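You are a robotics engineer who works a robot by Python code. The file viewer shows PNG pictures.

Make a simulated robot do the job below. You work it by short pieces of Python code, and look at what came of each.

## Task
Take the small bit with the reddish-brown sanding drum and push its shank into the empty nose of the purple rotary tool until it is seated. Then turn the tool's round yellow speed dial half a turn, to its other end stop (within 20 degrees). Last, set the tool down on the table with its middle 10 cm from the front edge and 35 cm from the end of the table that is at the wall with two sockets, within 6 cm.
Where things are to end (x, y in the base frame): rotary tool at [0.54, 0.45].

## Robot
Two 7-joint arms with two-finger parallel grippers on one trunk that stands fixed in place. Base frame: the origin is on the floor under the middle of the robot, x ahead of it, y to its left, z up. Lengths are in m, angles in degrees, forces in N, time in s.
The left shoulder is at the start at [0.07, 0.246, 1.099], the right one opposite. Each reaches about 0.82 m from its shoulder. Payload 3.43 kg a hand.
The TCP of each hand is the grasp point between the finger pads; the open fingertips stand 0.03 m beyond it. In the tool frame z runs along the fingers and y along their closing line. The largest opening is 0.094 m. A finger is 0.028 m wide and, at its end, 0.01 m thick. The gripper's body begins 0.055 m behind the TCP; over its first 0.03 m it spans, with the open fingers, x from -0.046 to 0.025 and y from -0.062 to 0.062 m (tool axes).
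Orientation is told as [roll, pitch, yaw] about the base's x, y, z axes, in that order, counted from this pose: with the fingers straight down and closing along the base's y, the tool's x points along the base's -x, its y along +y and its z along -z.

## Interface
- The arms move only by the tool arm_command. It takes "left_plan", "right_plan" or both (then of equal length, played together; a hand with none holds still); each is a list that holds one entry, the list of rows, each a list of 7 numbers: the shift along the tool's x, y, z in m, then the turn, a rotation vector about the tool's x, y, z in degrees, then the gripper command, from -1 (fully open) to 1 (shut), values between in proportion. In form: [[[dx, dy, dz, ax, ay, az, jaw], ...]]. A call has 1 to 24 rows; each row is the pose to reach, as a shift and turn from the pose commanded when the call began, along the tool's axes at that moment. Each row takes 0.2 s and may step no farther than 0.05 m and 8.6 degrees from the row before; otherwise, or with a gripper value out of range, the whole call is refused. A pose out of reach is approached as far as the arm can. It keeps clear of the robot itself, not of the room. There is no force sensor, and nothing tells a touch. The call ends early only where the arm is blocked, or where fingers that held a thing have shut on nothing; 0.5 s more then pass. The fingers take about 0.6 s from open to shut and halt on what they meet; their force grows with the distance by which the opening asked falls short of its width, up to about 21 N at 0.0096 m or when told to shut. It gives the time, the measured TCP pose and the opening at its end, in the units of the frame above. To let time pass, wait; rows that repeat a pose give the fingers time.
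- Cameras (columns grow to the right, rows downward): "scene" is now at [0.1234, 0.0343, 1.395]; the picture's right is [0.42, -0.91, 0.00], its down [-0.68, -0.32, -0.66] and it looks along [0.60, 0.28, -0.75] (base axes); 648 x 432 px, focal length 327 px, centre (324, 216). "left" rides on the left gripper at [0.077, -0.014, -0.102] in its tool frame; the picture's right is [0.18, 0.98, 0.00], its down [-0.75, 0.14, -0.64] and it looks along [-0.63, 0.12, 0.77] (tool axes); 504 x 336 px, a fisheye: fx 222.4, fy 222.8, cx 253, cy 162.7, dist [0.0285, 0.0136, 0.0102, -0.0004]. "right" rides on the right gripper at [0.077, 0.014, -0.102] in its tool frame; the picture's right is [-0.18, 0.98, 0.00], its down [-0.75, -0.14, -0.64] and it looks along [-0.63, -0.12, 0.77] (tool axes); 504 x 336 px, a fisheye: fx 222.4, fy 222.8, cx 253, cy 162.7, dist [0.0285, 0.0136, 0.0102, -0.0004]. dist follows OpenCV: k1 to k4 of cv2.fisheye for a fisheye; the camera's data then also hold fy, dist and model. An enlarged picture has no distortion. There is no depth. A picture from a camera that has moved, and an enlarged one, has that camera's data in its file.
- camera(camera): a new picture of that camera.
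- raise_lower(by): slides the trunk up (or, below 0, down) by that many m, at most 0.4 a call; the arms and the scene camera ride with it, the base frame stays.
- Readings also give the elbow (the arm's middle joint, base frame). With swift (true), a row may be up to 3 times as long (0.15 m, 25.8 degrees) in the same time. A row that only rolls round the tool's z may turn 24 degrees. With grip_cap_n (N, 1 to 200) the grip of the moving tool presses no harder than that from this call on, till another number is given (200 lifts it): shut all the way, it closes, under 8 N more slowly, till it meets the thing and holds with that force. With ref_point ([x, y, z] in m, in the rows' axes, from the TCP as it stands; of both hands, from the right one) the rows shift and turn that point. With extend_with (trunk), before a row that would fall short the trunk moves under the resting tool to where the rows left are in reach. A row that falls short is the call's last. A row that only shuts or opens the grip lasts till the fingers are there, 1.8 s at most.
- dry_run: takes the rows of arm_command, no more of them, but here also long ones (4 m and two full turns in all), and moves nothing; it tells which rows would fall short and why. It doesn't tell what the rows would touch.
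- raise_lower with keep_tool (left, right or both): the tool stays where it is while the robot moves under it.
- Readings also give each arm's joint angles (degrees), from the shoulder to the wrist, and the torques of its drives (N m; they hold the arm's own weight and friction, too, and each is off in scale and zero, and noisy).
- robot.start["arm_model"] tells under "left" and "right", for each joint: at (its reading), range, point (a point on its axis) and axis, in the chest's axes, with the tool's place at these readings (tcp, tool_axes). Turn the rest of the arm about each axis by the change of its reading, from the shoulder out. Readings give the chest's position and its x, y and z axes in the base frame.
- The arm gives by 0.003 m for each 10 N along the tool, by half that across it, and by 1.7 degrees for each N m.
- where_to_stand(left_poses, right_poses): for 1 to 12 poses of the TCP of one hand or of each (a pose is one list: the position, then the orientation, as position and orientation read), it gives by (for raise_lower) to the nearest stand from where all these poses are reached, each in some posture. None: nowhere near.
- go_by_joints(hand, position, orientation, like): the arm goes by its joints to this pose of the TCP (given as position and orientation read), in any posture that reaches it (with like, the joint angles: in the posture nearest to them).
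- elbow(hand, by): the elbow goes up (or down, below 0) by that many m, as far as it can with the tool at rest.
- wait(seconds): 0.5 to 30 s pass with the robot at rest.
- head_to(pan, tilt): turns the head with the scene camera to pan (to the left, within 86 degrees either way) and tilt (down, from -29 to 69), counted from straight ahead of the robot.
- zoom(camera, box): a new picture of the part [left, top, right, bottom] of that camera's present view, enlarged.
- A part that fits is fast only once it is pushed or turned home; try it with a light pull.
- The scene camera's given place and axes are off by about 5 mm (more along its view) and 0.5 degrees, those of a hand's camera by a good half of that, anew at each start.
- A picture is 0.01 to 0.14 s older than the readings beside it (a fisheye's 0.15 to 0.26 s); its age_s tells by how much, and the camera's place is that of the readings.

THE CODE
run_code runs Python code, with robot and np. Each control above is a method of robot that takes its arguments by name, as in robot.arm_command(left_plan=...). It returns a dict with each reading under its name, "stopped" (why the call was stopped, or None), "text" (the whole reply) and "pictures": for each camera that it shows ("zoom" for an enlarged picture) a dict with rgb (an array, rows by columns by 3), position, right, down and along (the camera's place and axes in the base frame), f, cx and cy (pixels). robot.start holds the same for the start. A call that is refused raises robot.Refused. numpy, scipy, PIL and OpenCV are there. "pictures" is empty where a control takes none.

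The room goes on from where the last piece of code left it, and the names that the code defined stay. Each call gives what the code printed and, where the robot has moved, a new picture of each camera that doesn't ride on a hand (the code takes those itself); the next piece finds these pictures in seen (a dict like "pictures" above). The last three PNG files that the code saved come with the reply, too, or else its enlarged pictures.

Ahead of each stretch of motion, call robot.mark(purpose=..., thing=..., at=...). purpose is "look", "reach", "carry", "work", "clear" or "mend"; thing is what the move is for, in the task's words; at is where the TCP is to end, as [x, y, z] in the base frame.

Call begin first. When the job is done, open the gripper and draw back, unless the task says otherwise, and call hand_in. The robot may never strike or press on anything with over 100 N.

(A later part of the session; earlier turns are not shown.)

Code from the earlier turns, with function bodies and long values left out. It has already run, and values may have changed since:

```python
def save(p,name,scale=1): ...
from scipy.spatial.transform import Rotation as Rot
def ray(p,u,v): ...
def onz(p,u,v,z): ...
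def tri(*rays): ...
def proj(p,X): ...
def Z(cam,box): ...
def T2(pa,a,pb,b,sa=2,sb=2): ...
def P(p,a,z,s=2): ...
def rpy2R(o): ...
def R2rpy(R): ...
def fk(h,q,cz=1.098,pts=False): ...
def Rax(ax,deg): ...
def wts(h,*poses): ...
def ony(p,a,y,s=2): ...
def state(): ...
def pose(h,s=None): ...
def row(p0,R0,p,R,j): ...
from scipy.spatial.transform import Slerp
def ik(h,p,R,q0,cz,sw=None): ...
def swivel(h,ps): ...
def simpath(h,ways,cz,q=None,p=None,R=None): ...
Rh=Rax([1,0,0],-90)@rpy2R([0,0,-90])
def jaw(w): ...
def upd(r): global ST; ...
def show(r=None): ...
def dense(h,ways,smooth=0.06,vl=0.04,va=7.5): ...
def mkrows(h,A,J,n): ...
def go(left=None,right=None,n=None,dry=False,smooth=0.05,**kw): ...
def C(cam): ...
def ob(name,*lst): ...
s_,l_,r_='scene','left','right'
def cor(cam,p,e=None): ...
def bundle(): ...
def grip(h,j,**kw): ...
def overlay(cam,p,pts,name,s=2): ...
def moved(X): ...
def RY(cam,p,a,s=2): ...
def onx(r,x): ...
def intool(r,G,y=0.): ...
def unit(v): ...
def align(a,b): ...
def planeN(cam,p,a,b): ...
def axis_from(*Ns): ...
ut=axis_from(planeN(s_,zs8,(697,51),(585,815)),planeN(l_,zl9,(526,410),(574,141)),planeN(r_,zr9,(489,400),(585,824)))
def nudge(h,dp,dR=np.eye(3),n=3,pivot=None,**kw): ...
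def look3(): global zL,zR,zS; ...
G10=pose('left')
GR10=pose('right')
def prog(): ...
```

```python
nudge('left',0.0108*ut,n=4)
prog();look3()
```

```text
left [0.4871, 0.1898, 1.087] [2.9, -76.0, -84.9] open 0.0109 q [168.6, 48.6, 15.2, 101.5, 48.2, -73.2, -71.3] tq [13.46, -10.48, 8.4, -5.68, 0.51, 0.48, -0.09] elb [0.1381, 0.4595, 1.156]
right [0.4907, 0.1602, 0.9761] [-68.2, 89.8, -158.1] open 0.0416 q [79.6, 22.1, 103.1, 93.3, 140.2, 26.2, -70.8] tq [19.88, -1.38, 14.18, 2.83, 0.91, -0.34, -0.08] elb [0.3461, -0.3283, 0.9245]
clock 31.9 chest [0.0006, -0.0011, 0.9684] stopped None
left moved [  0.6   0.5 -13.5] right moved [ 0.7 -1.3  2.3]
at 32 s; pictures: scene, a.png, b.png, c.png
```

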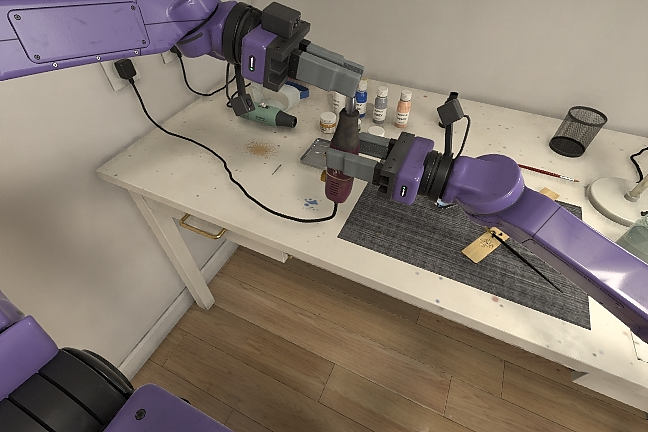

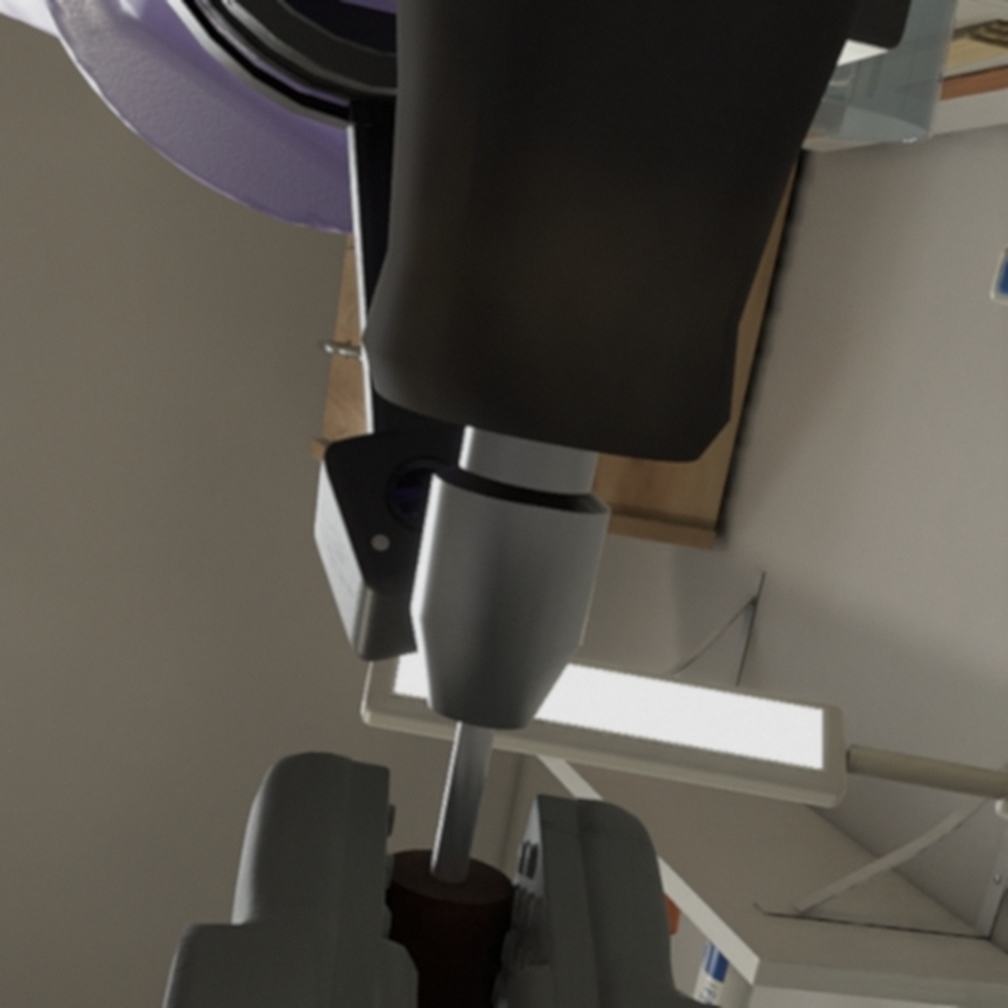

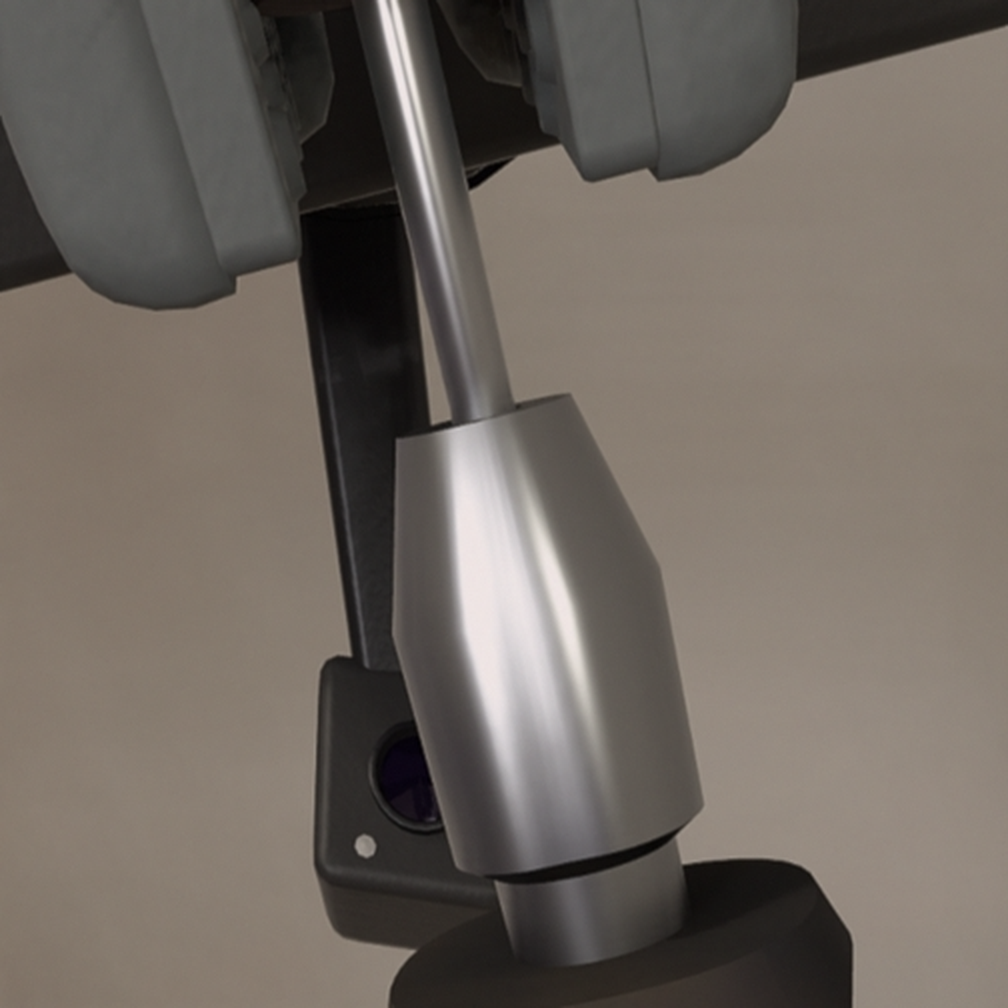

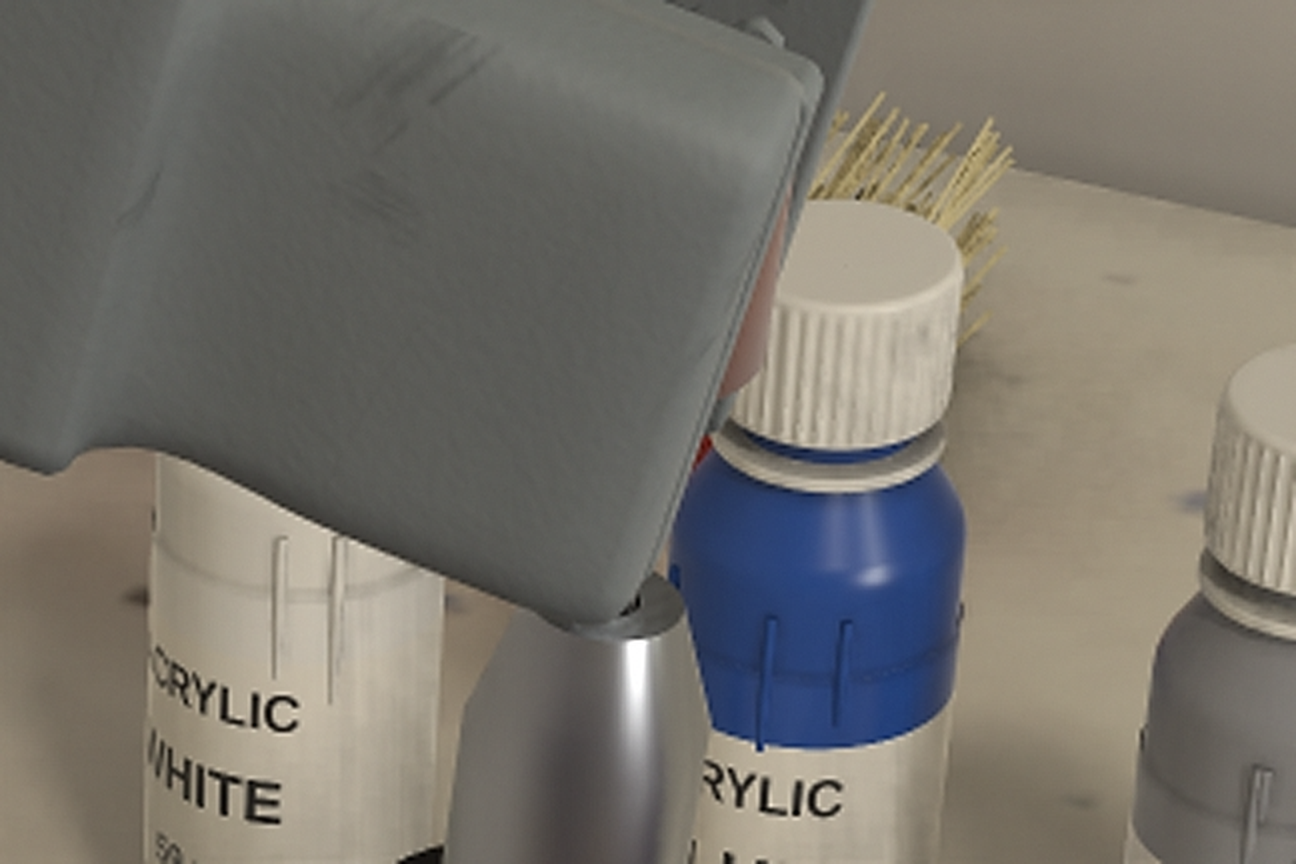

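```python
nudge('left',0.003*ut,n=2)
prog()
zL=Z('left',[205,30,315,140]); save(zL,'a.png',2)
zR=Z('right',[175,0,275,20]); save(zR,'b.png',2)
zs11=Z('scene',[250,90,445,220]);save(zs11,'c.png',2)
```

```text
left [0.4873, 0.1895, 1.0875] [2.7, -75.9, -84.7] open 0.0109 q [168.7, 48.4, 15.3, 101.3, 48.1, -73.4, -70.8] tq [17.41, -9.42, 10.99, -8.13, 1.76, 0.93, -0.1] elb [0.1381, 0.4595, 1.156]
right [0.4899, 0.1614, 0.9777] [-92.6, 89.9, 177.5] open 0.0416 q [79.7, 22.1, 103.1, 93.3, 140.2, 26.2, -70.7] tq [16.58, -0.69, 10.57, 2.44, 0.43, 0.07, -0.14] elb [0.346, -0.329, 0.9234]
clock 32.6 chest [0.0006, -0.0011, 0.9684] stopped None
left moved [  0.8   0.2 -13. ] right moved [-0.1 -0.1  3.9]
at 33 s; pictures: scene, a.png, b.png, c.png
```

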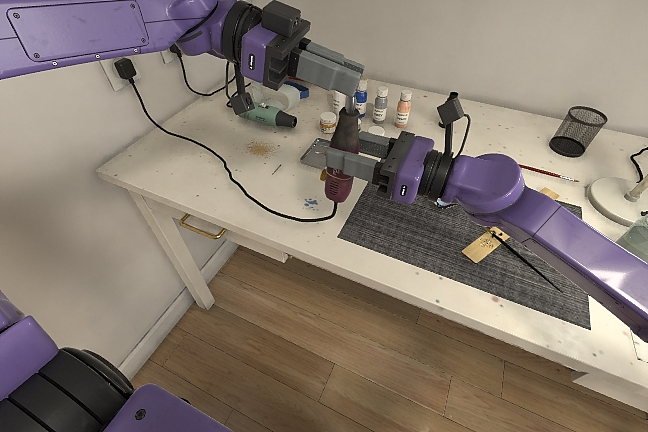

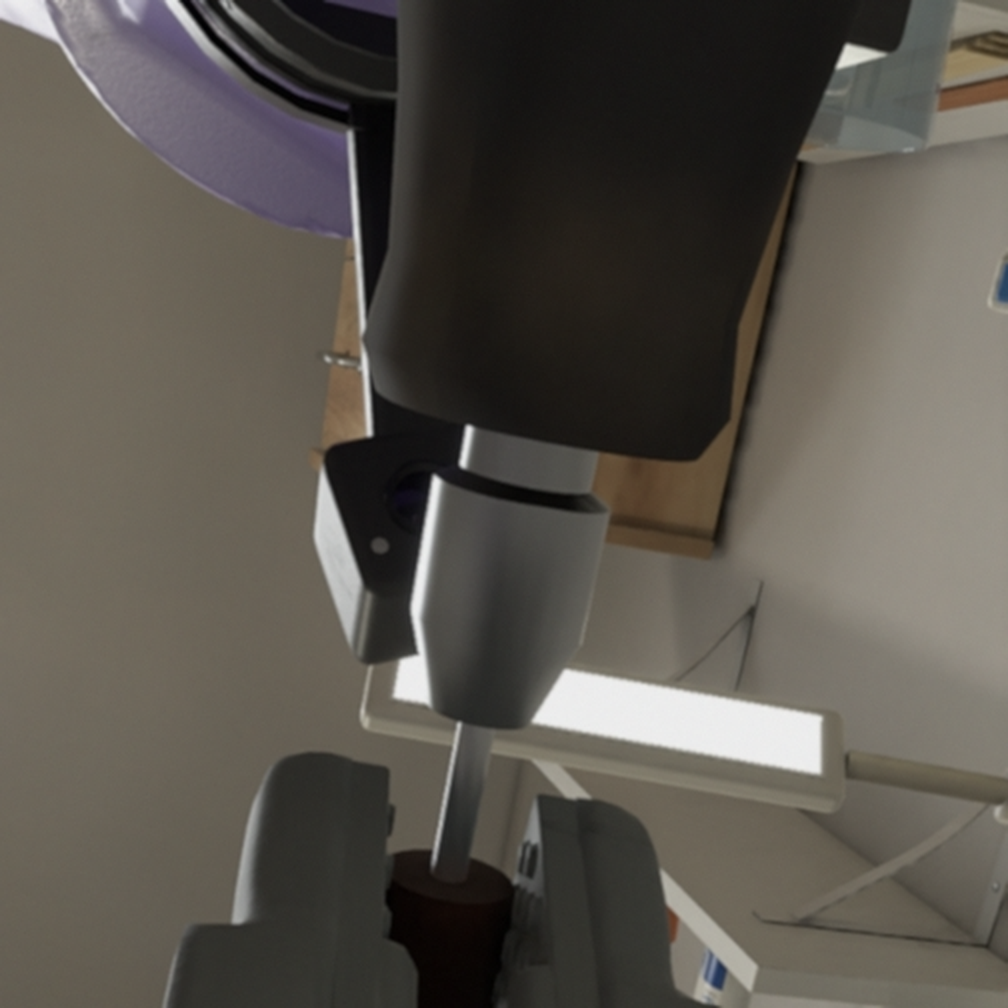

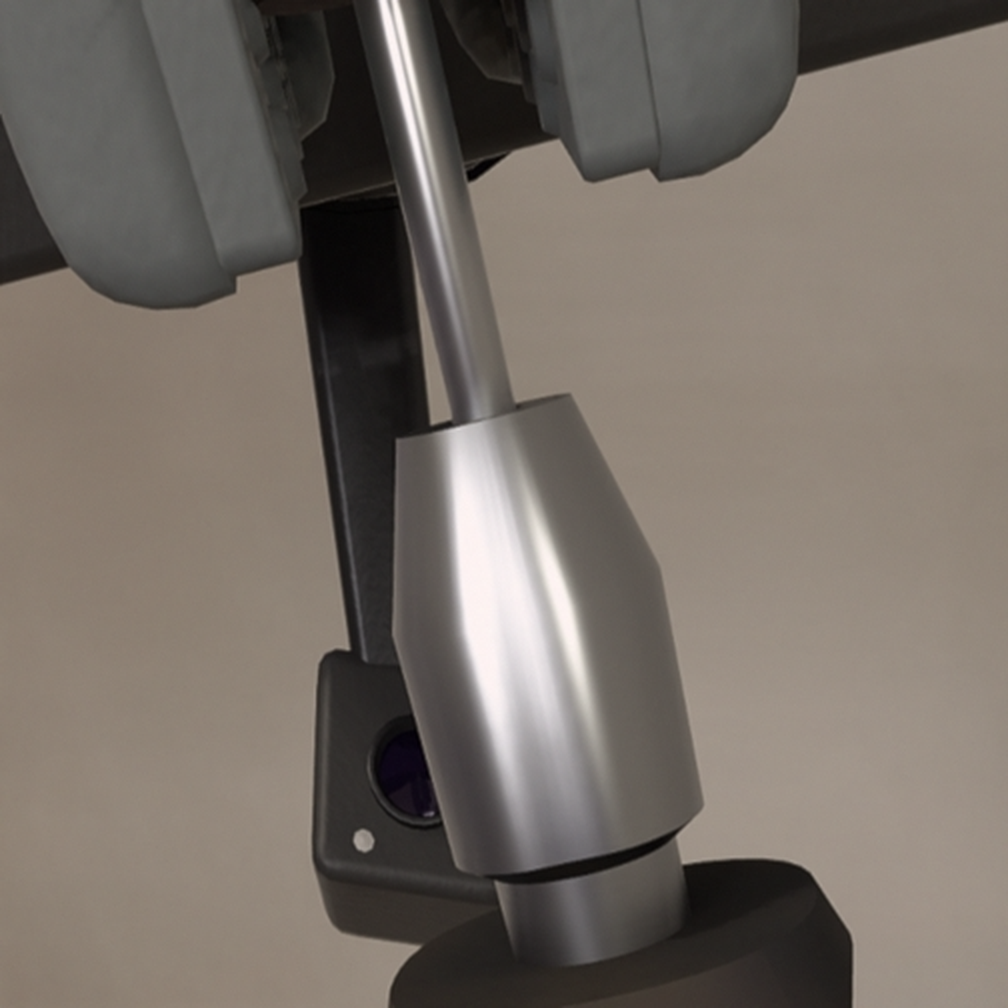

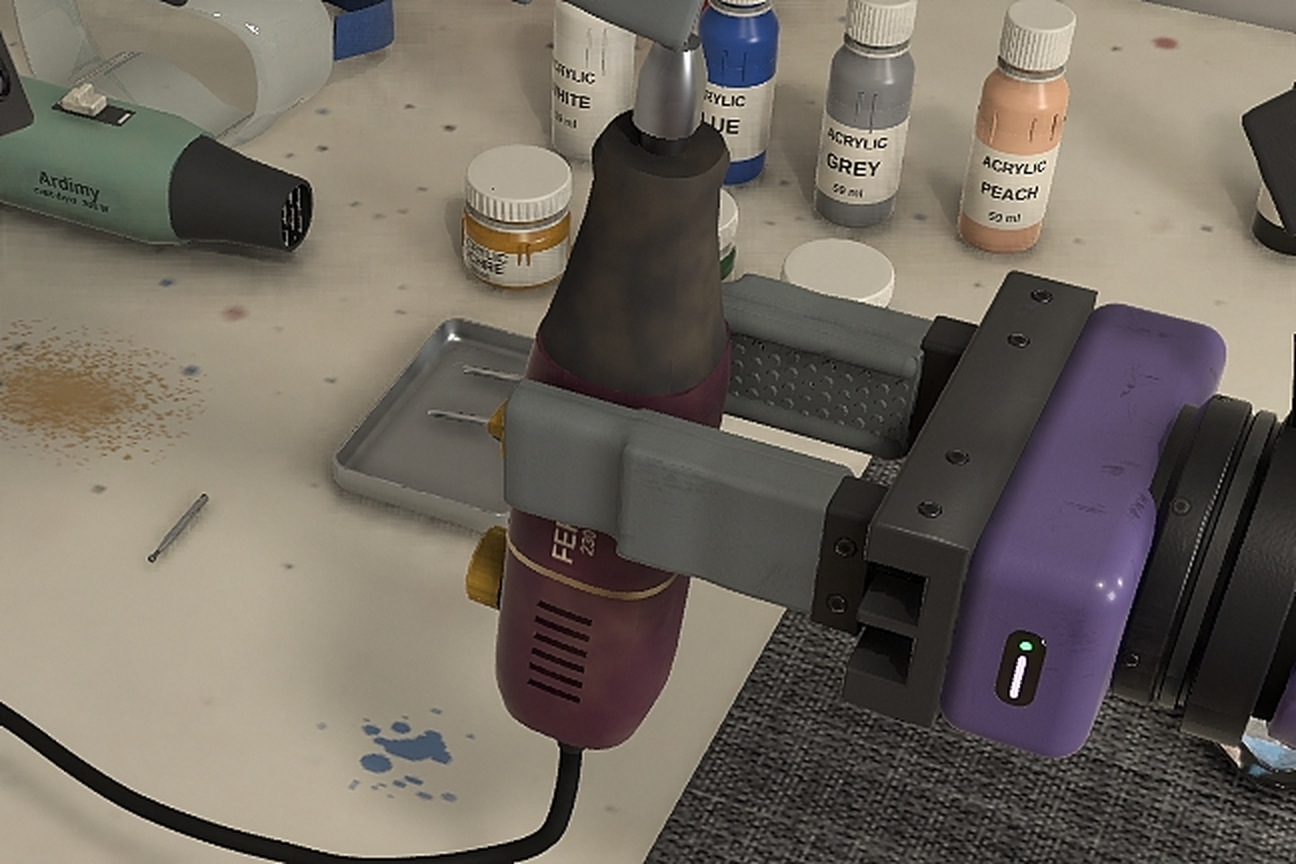

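```python
nd=unit([0,0.997,0.077])
dial=np.array([0.491,0.2103,0.915])
print(proj(cor(s_,zs11),dial)*2)
Rd0=align(Rh[:,2],-nd)@Rh
for a0 in (-90,-100):
    Rd=Rd0@Rax([0,0,1],a0);gd=dial+0.023*nd
    simpath('left',[('dial',gd,Rd,None)],0.9684)
Rd=Rd0@Rax([0,0,1],-100)
pl,Rl=pose('left')
for sg in (1,-1):
    rows=[row(pl,Rl,gd,Rd,0)]+[row(pl,Rl,gd,Rd@Rax([0,0,1],sg*a),0) for a in (45,90,135,160,170,180,188)]
    print(sg,robot.dry_run(left_plan=[rows])['text'])
```

```text
[481.1521 557.9209]
dial [144.  49.   8.  97.  65. -92.  -7.] err 0.0 elbow [0.21 0.46 1.11] sw 43
dial [144.  48.   7.  97.  66. -92.   2.] err 0.0 elbow [0.21 0.46 1.11] sw 42
1 every row is in reach
-1 left hand would fall short: row 3, 4 (row 3: joint 3, 7 at its end (1 is at the shoulder); short by 0.002 m and 56.0 degrees; another posture of the arm reaches the last pose; with extend_with the robot looks for a place from which the rows are in reach)
at 33 s; pictures: scene
```

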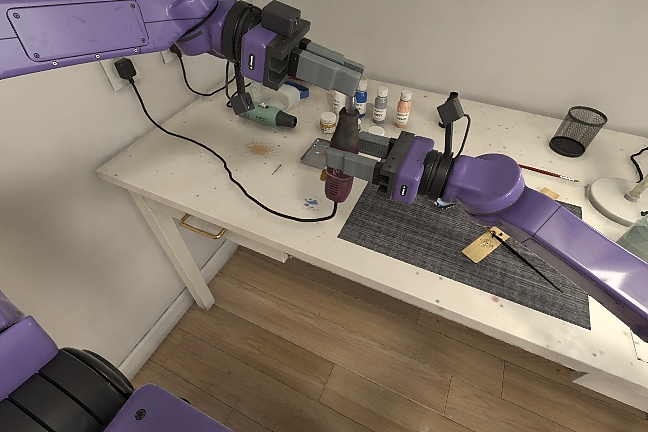

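```python
Rd=Rd0@Rax([0,0,1],-92)
pred=dial+0.045*nd
pl,Rl=pose('left')
back=pl-0.035*Rl[:,2]
robot.mark(purpose='clear',thing='bit with the sanding drum',at=[float(x) for x in back])
grip('left',jaw(.032))
pl,Rl=pose('left')
mid=Slerp([0,1],Rot.from_matrix([Rl,Rd]))([0.25]).as_matrix()[0]
wl=[(pl+[0,0.035,0.002],Rl,None,2),(np.array([0.489,0.258,1.06]),mid),(pred,Rd)]
robot.mark(purpose='reach',thing='speed dial',at=[float(x) for x in dial+0.023*nd])
go(left=wl)
zl12=Z('left',[190,30,330,170]); save(zl12,'a.png',2);G12=pose('left')
zs12=Z('scene',[290,145,380,205]);save(zs12,'b.png',2)
zs12b=Z('scene',[240,60,465,210]);save(zs12b,'c.png',2)
```

```text
left [0.488, 0.1901, 1.0892] [3.2, -76.3, -85.2] open 0.0321 q [168.7, 48.7, 15.4, 101.3, 48.3, -73.3, -71.0] tq [15.81, -9.03, 9.31, -5.21, 0.91, 0.32, -0.1] elb [0.1391, 0.4578, 1.1555]
right [0.4904, 0.1606, 0.974] [66.3, 89.9, -23.6] open 0.0416 q [79.4, 22.1, 103.2, 93.4, 140.1, 26.2, -71.1] tq [17.95, 0.1, 12.83, 2.06, 0.75, -0.44, 0.04] elb [0.3462, -0.3255, 0.9253]
clock 33.3 chest [0.0006, -0.0011, 0.9684] stopped None
left [0.4896, 0.2554, 0.9192] [-85.5, 2.1, 0.4] open 0.0321 q [145.3, 50.8, 5.9, 95.5, 64.3, -94.8, -2.4] tq [19.52, -9.75, 8.64, -3.64, 0.74, -0.06, -0.06] elb [0.1968, 0.4697, 1.1032]
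right [0.4905, 0.1606, 0.9738] [46.7, 89.9, -43.4] open 0.0416 q [79.4, 22.1, 103.2, 93.4, 140.1, 26.2, -71.1] tq [17.78, -0.44, 12.96, 2.03, 0.72, -0.44, 0.05] elb [0.3462, -0.3255, 0.9253]
clock 36.9 chest [0.0005, -0.001, 0.9683] stopped None
at 37 s; pictures: scene, a.png, b.png, c.png
```

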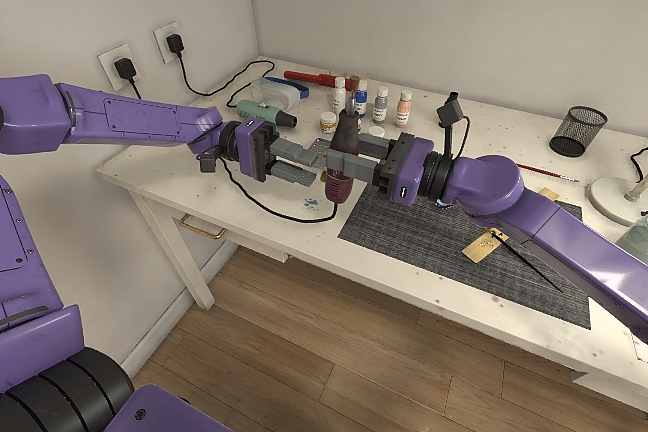

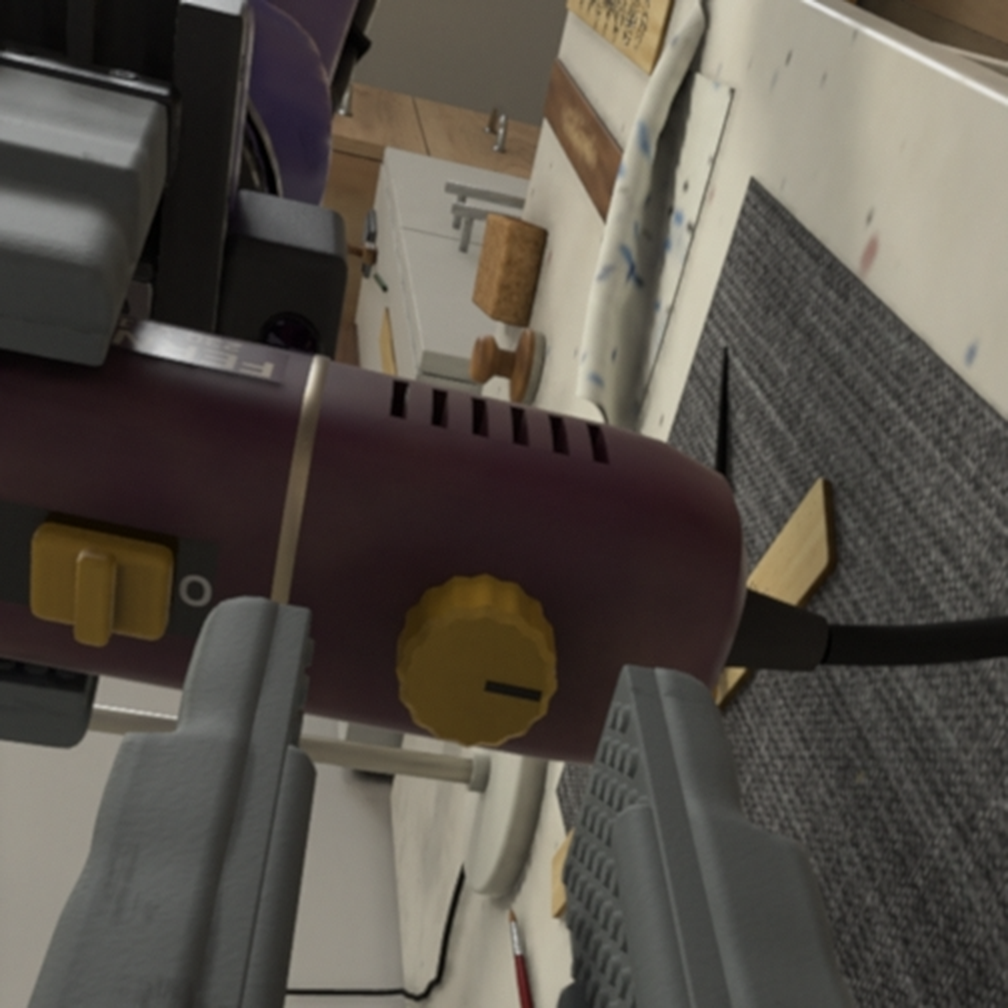

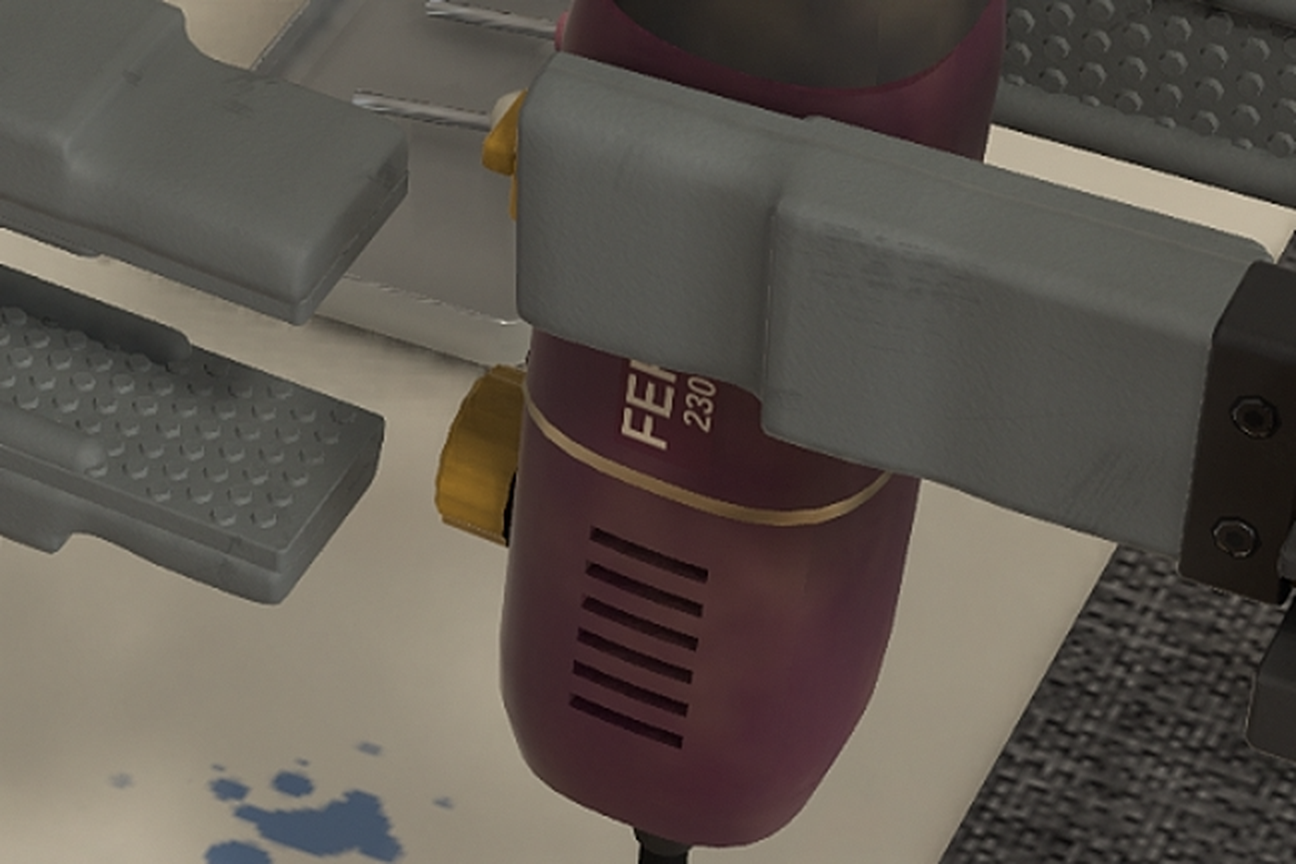

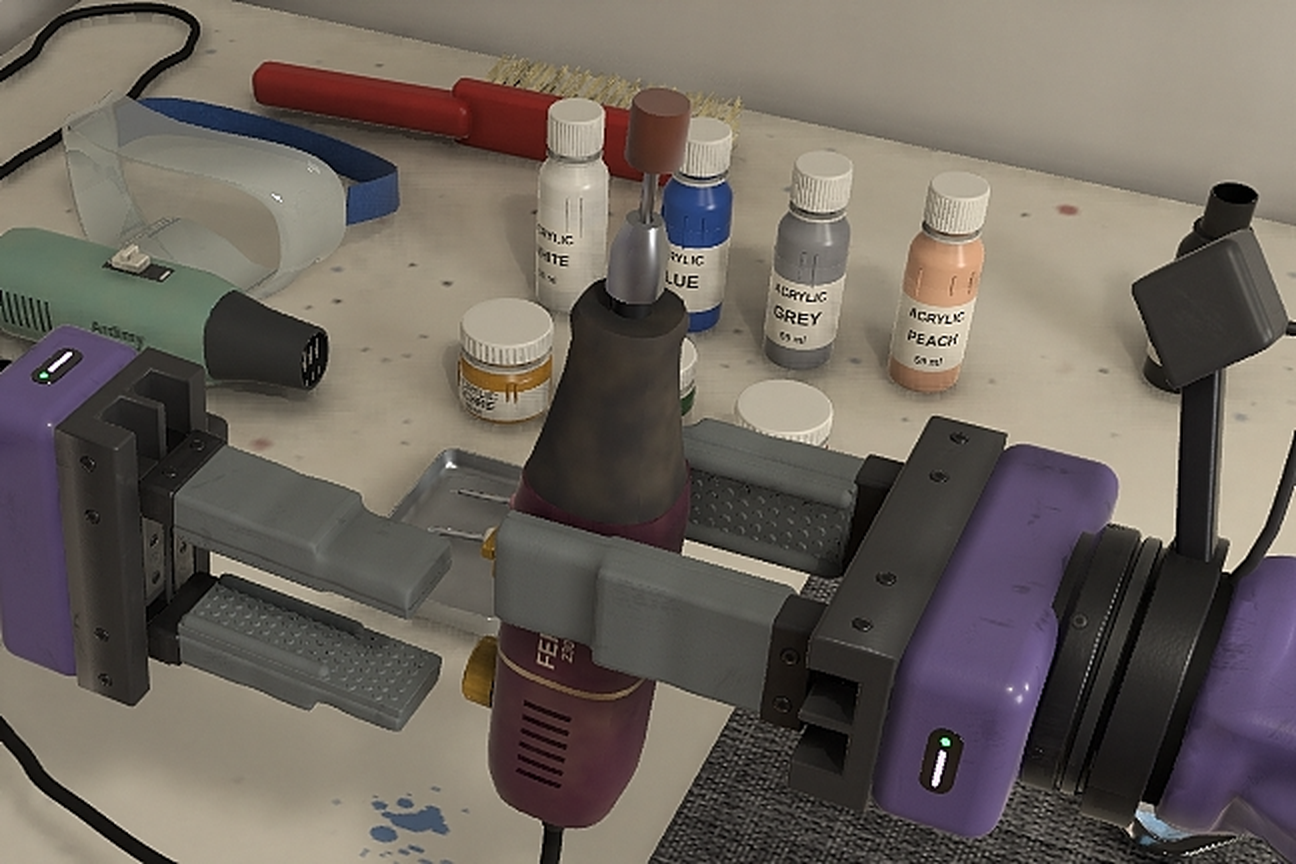

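```python
def TT(G,*rs):
    X,e=tri(*rs);return G[1].T@(X-G[0]),e
print('dial',TT(G12,RY(l_,zl12,(476,684)),RY(s_,zs12,(468,443))))
print('lower',TT(G12,RY(l_,zl12,(626,666)),RY(s_,zs12,(280,553))))
print('upper',TT(G12,RY(l_,zl12,(309,609)),RY(s_,zs12,(298,324))))
for a in [(476,684),(398,675),(555,692),(486,686),(541,696),(195,591),(481,576),(479,622)]:
    o,d=intool(RY(l_,zl12,a),G12);print(a,[(o+d*(z-o[2])/d[2]).round(4) for z in (.045,.053)])
```

```text
dial (array([-0.0028,  0.0048,  0.0451]), [0.0008, 0.0008])
lower (array([0.011 , 0.0183, 0.0289]), [0.0008, 0.0008])
upper (array([ 0.0112, -0.0158,  0.029 ]), [0.0007, 0.0007])
(476, 684) [array([-0.0033,  0.0042,  0.045 ]), array([-0.0076,  0.0052,  0.053 ])]
(398, 675) [array([-0.0039, -0.0052,  0.045 ]), array([-0.0082, -0.0048,  0.053 ])]
(555, 692) [array([-0.0026,  0.0139,  0.045 ]), array([-0.0069,  0.0153,  0.053 ])]
(486, 686) [array([-0.0034,  0.0055,  0.045 ]), array([-0.0077,  0.0065,  0.053 ])]
(541, 696) [array([-0.0035,  0.0123,  0.045 ]), array([-0.0078,  0.0137,  0.053 ])]
(195, 591) [array([ 0.0025, -0.03  ,  0.045 ]), array([-0.0015, -0.0309,  0.053 ])]
(481, 576) [array([0.0104, 0.0021, 0.045 ]), array([0.0068, 0.0029, 0.053 ])]
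(479, 622) [array([0.0047, 0.003 , 0.045 ]), array([0.0008, 0.0039, 0.053 ])]
at 37 s; pictures: none, as the robot has not moved
```

```python
pl,Rl=pose('left')
t=pl+Rl@np.array([-0.0007,0.004,0.0232])
robot.mark(purpose='reach',thing='speed dial',at=[float(x) for x in t])
go(left=[(pl+Rl@np.array([-0.0007,0.0035,0.012]),Rl),(t,Rl)],n=3)
grip('left',1,grip_cap_n=8)
zl13=Z('left',[200,70,320,190]); save(zl13,'a.png',2);G13=pose('left')
zs13=Z('scene',[290,145,380,205]);save(zs13,'b.png',2)
```

```text
left [0.4904, 0.2337, 0.9134] [-85.5, 1.9, 0.5] open 0.0321 q [144.0, 49.3, 7.5, 97.9, 64.5, -90.9, -5.8] tq [19.51, -9.98, 8.28, -3.36, 0.76, -0.11, -0.1] elb [0.2045, 0.4633, 1.105]
right [0.4906, 0.1607, 0.9738] [43.2, 89.9, -46.7] open 0.0416 q [79.4, 22.1, 103.2, 93.4, 140.1, 26.2, -71.1] tq [17.77, -0.22, 12.99, 2.15, 0.79, -0.4, -0.02] elb [0.3462, -0.3255, 0.9253]
clock 38.0 chest [0.0006, -0.001, 0.9683] stopped None
left [0.4904, 0.2328, 0.9137] [-85.5, 2.2, 0.6] open 0.0188 q [144.1, 49.3, 7.4, 98.0, 64.5, -90.9, -5.6] tq [18.17, -10.01, 7.43, -3.32, 0.34, -0.02, -0.02] elb [0.2047, 0.4623, 1.1087]
right [0.491, 0.1612, 0.9743] [-6.1, 89.8, -96.1] open 0.0416 q [79.4, 22.1, 103.1, 93.4, 140.1, 26.2, -71.0] tq [18.45, -0.65, 14.16, 2.16, 0.94, -0.52, -0.07] elb [0.3462, -0.3255, 0.9253]
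clock 39.3 chest [0.0006, -0.001, 0.9683] stopped None
at 39 s; pictures: scene, a.png, b.png
```

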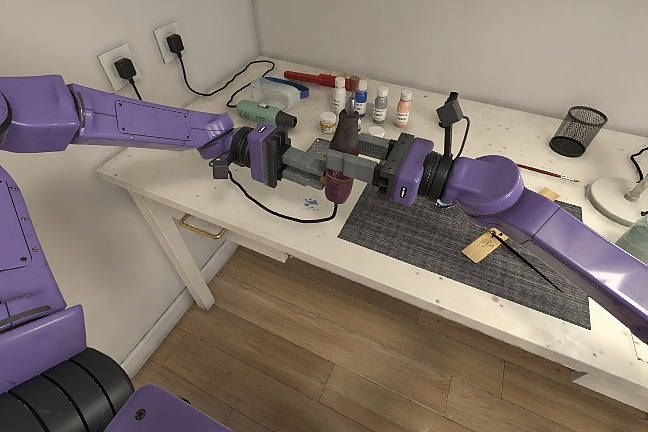

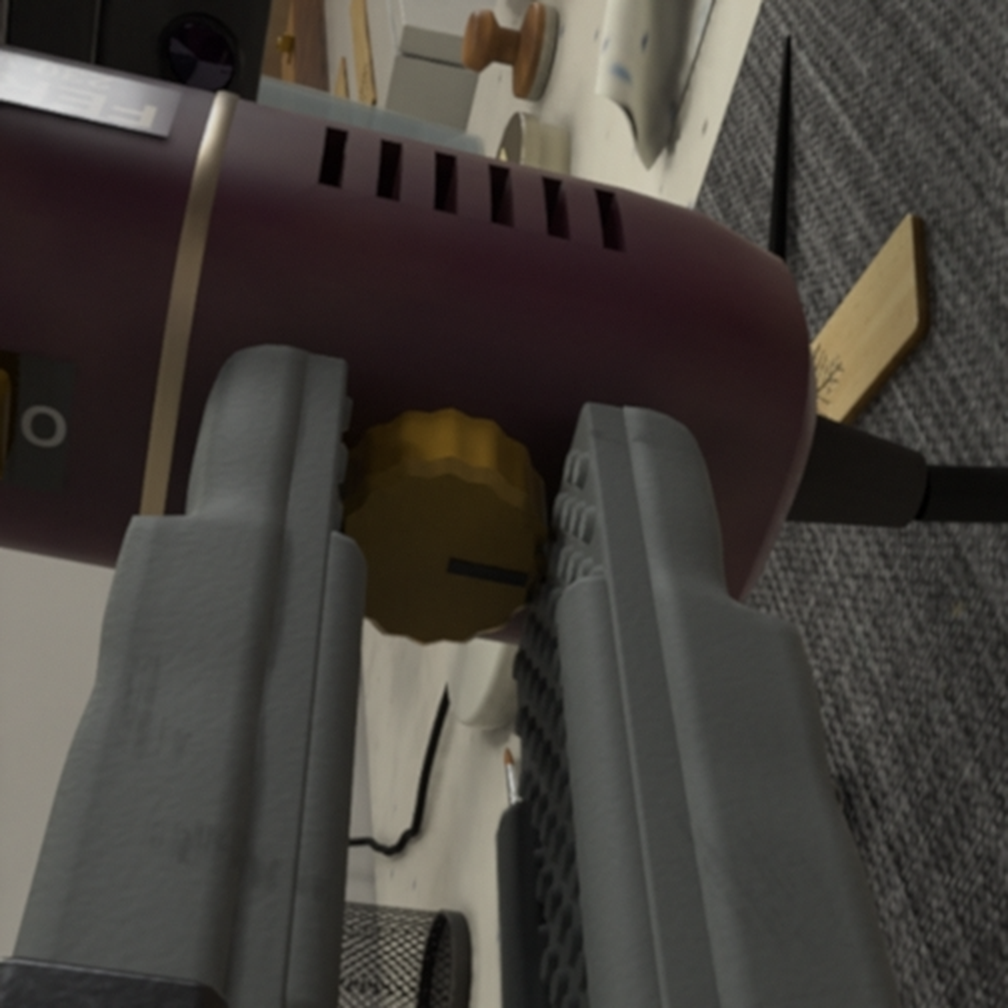

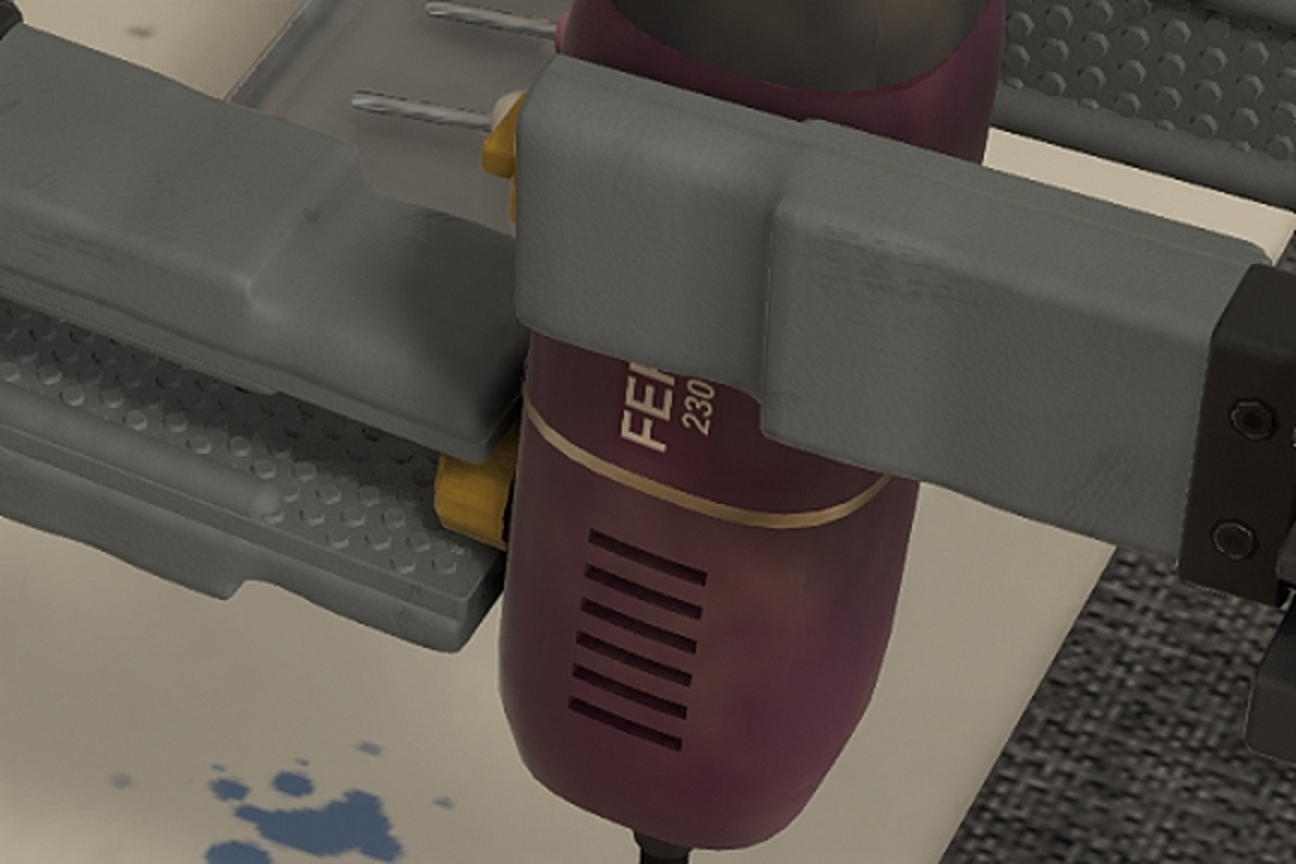

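```python
robot.mark(purpose='work',thing='speed dial',at=[float(x) for x in pose('left')[0]])
upd(robot.arm_command(left_plan=[[[0,-0.0008,0,0,0,6,1],[0,-0.0008,0,0,0,12,1]]]));show()
zl14=Z('left',[200,70,320,190]); save(zl14,'a.png',2);G14=pose('left')
```

```text
left [0.4906, 0.2326, 0.9138] [-85.3, -10.0, -0.7] open 0.0188 q [143.9, 50.0, 8.3, 97.8, 63.4, -90.5, -17.3] tq [18.78, -8.82, 8.12, -3.3, 0.53, 0.0, -0.09] elb [0.2076, 0.4664, 1.1035]
right [0.491, 0.161, 0.9744] [41.3, 89.9, -48.7] open 0.0416 q [79.4, 22.1, 103.1, 93.4, 140.1, 26.2, -71.1] tq [18.57, -0.79, 13.65, 2.48, 0.94, -0.43, 0.05] elb [0.3467, -0.3295, 0.9255]
clock 40.4 chest [0.0007, -0.0011, 0.9683] stopped None
at 40 s; pictures: scene, a.png
```

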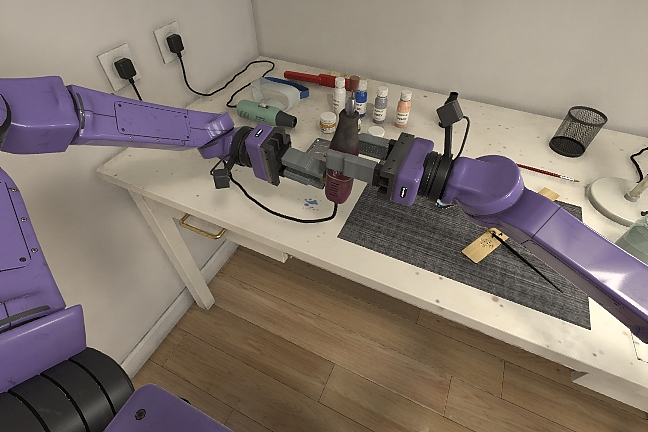

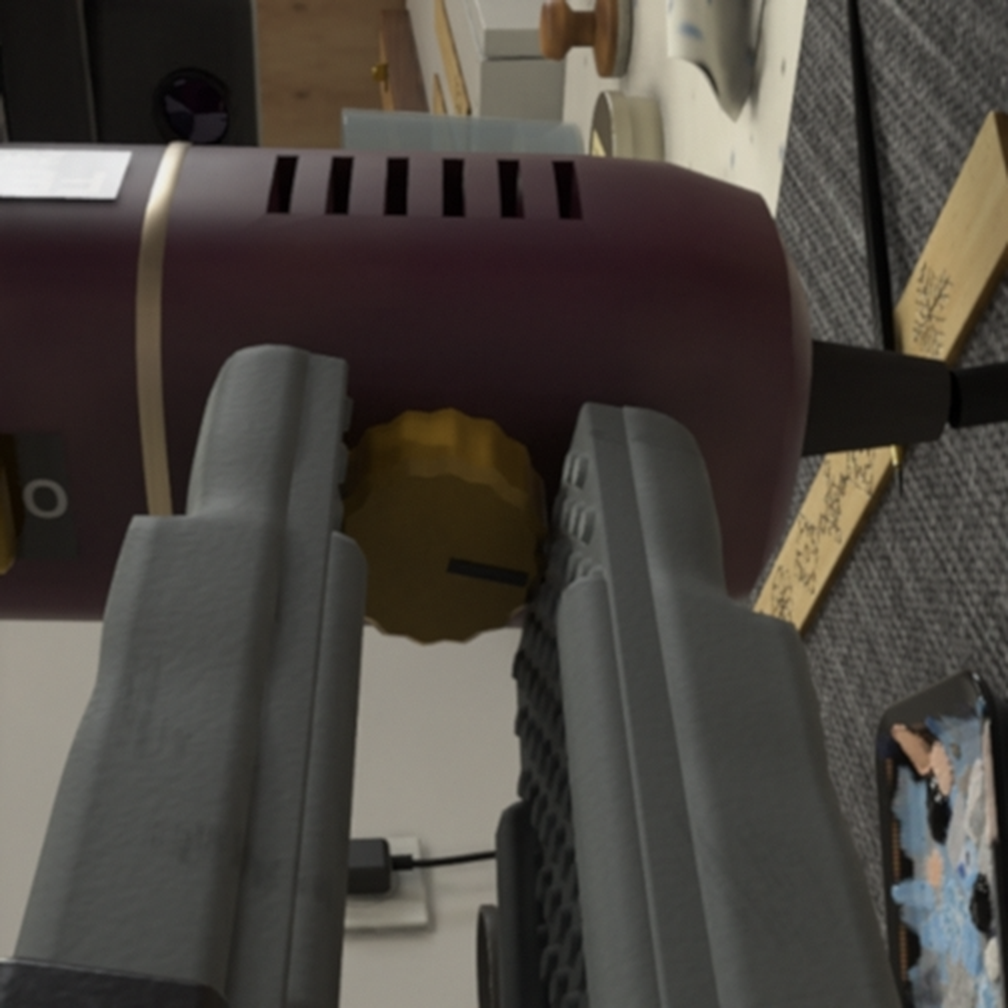

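```python
angs=[8,22,38,54,70,86,102,118,132,144,153,160,165,169,172]
rows=[[0,0,0,0,0,float(a),1] for a in angs]
dr=robot.dry_run(left_plan=[rows]);print(dr['text'])
if 'every row' in dr['text']:
    upd(robot.arm_command(left_plan=[rows]));show()
zl15=Z('left',[200,70,320,190]); save(zl15,'a.png',2);G15=pose('left')
zs15=Z('scene',[240,60,465,210]);save(zs15,'b.png',2)
```

```text
every row is in reach
left [0.489, 0.2325, 0.9142] [85.6, 1.7, 179.9] open 0.0188 q [120.1, 71.6, 47.9, 97.5, 31.3, -80.4, -172.3] tq [16.67, -6.16, 11.44, -0.62, 0.5, 0.12, -0.15] elb [0.177, 0.5133, 1.0103]
right [0.4909, 0.1613, 0.9743] [41.2, 89.7, -48.8] open 0.0416 q [79.5, 22.2, 103.0, 93.4, 140.0, 26.2, -71.1] tq [18.21, -1.0, 14.27, 2.13, 0.98, -0.37, 0.09] elb [0.3458, -0.3289, 0.9214]
clock 43.9 chest [0.0006, -0.0009, 0.9688] stopped None
at 44 s; pictures: scene, a.png, b.png
```

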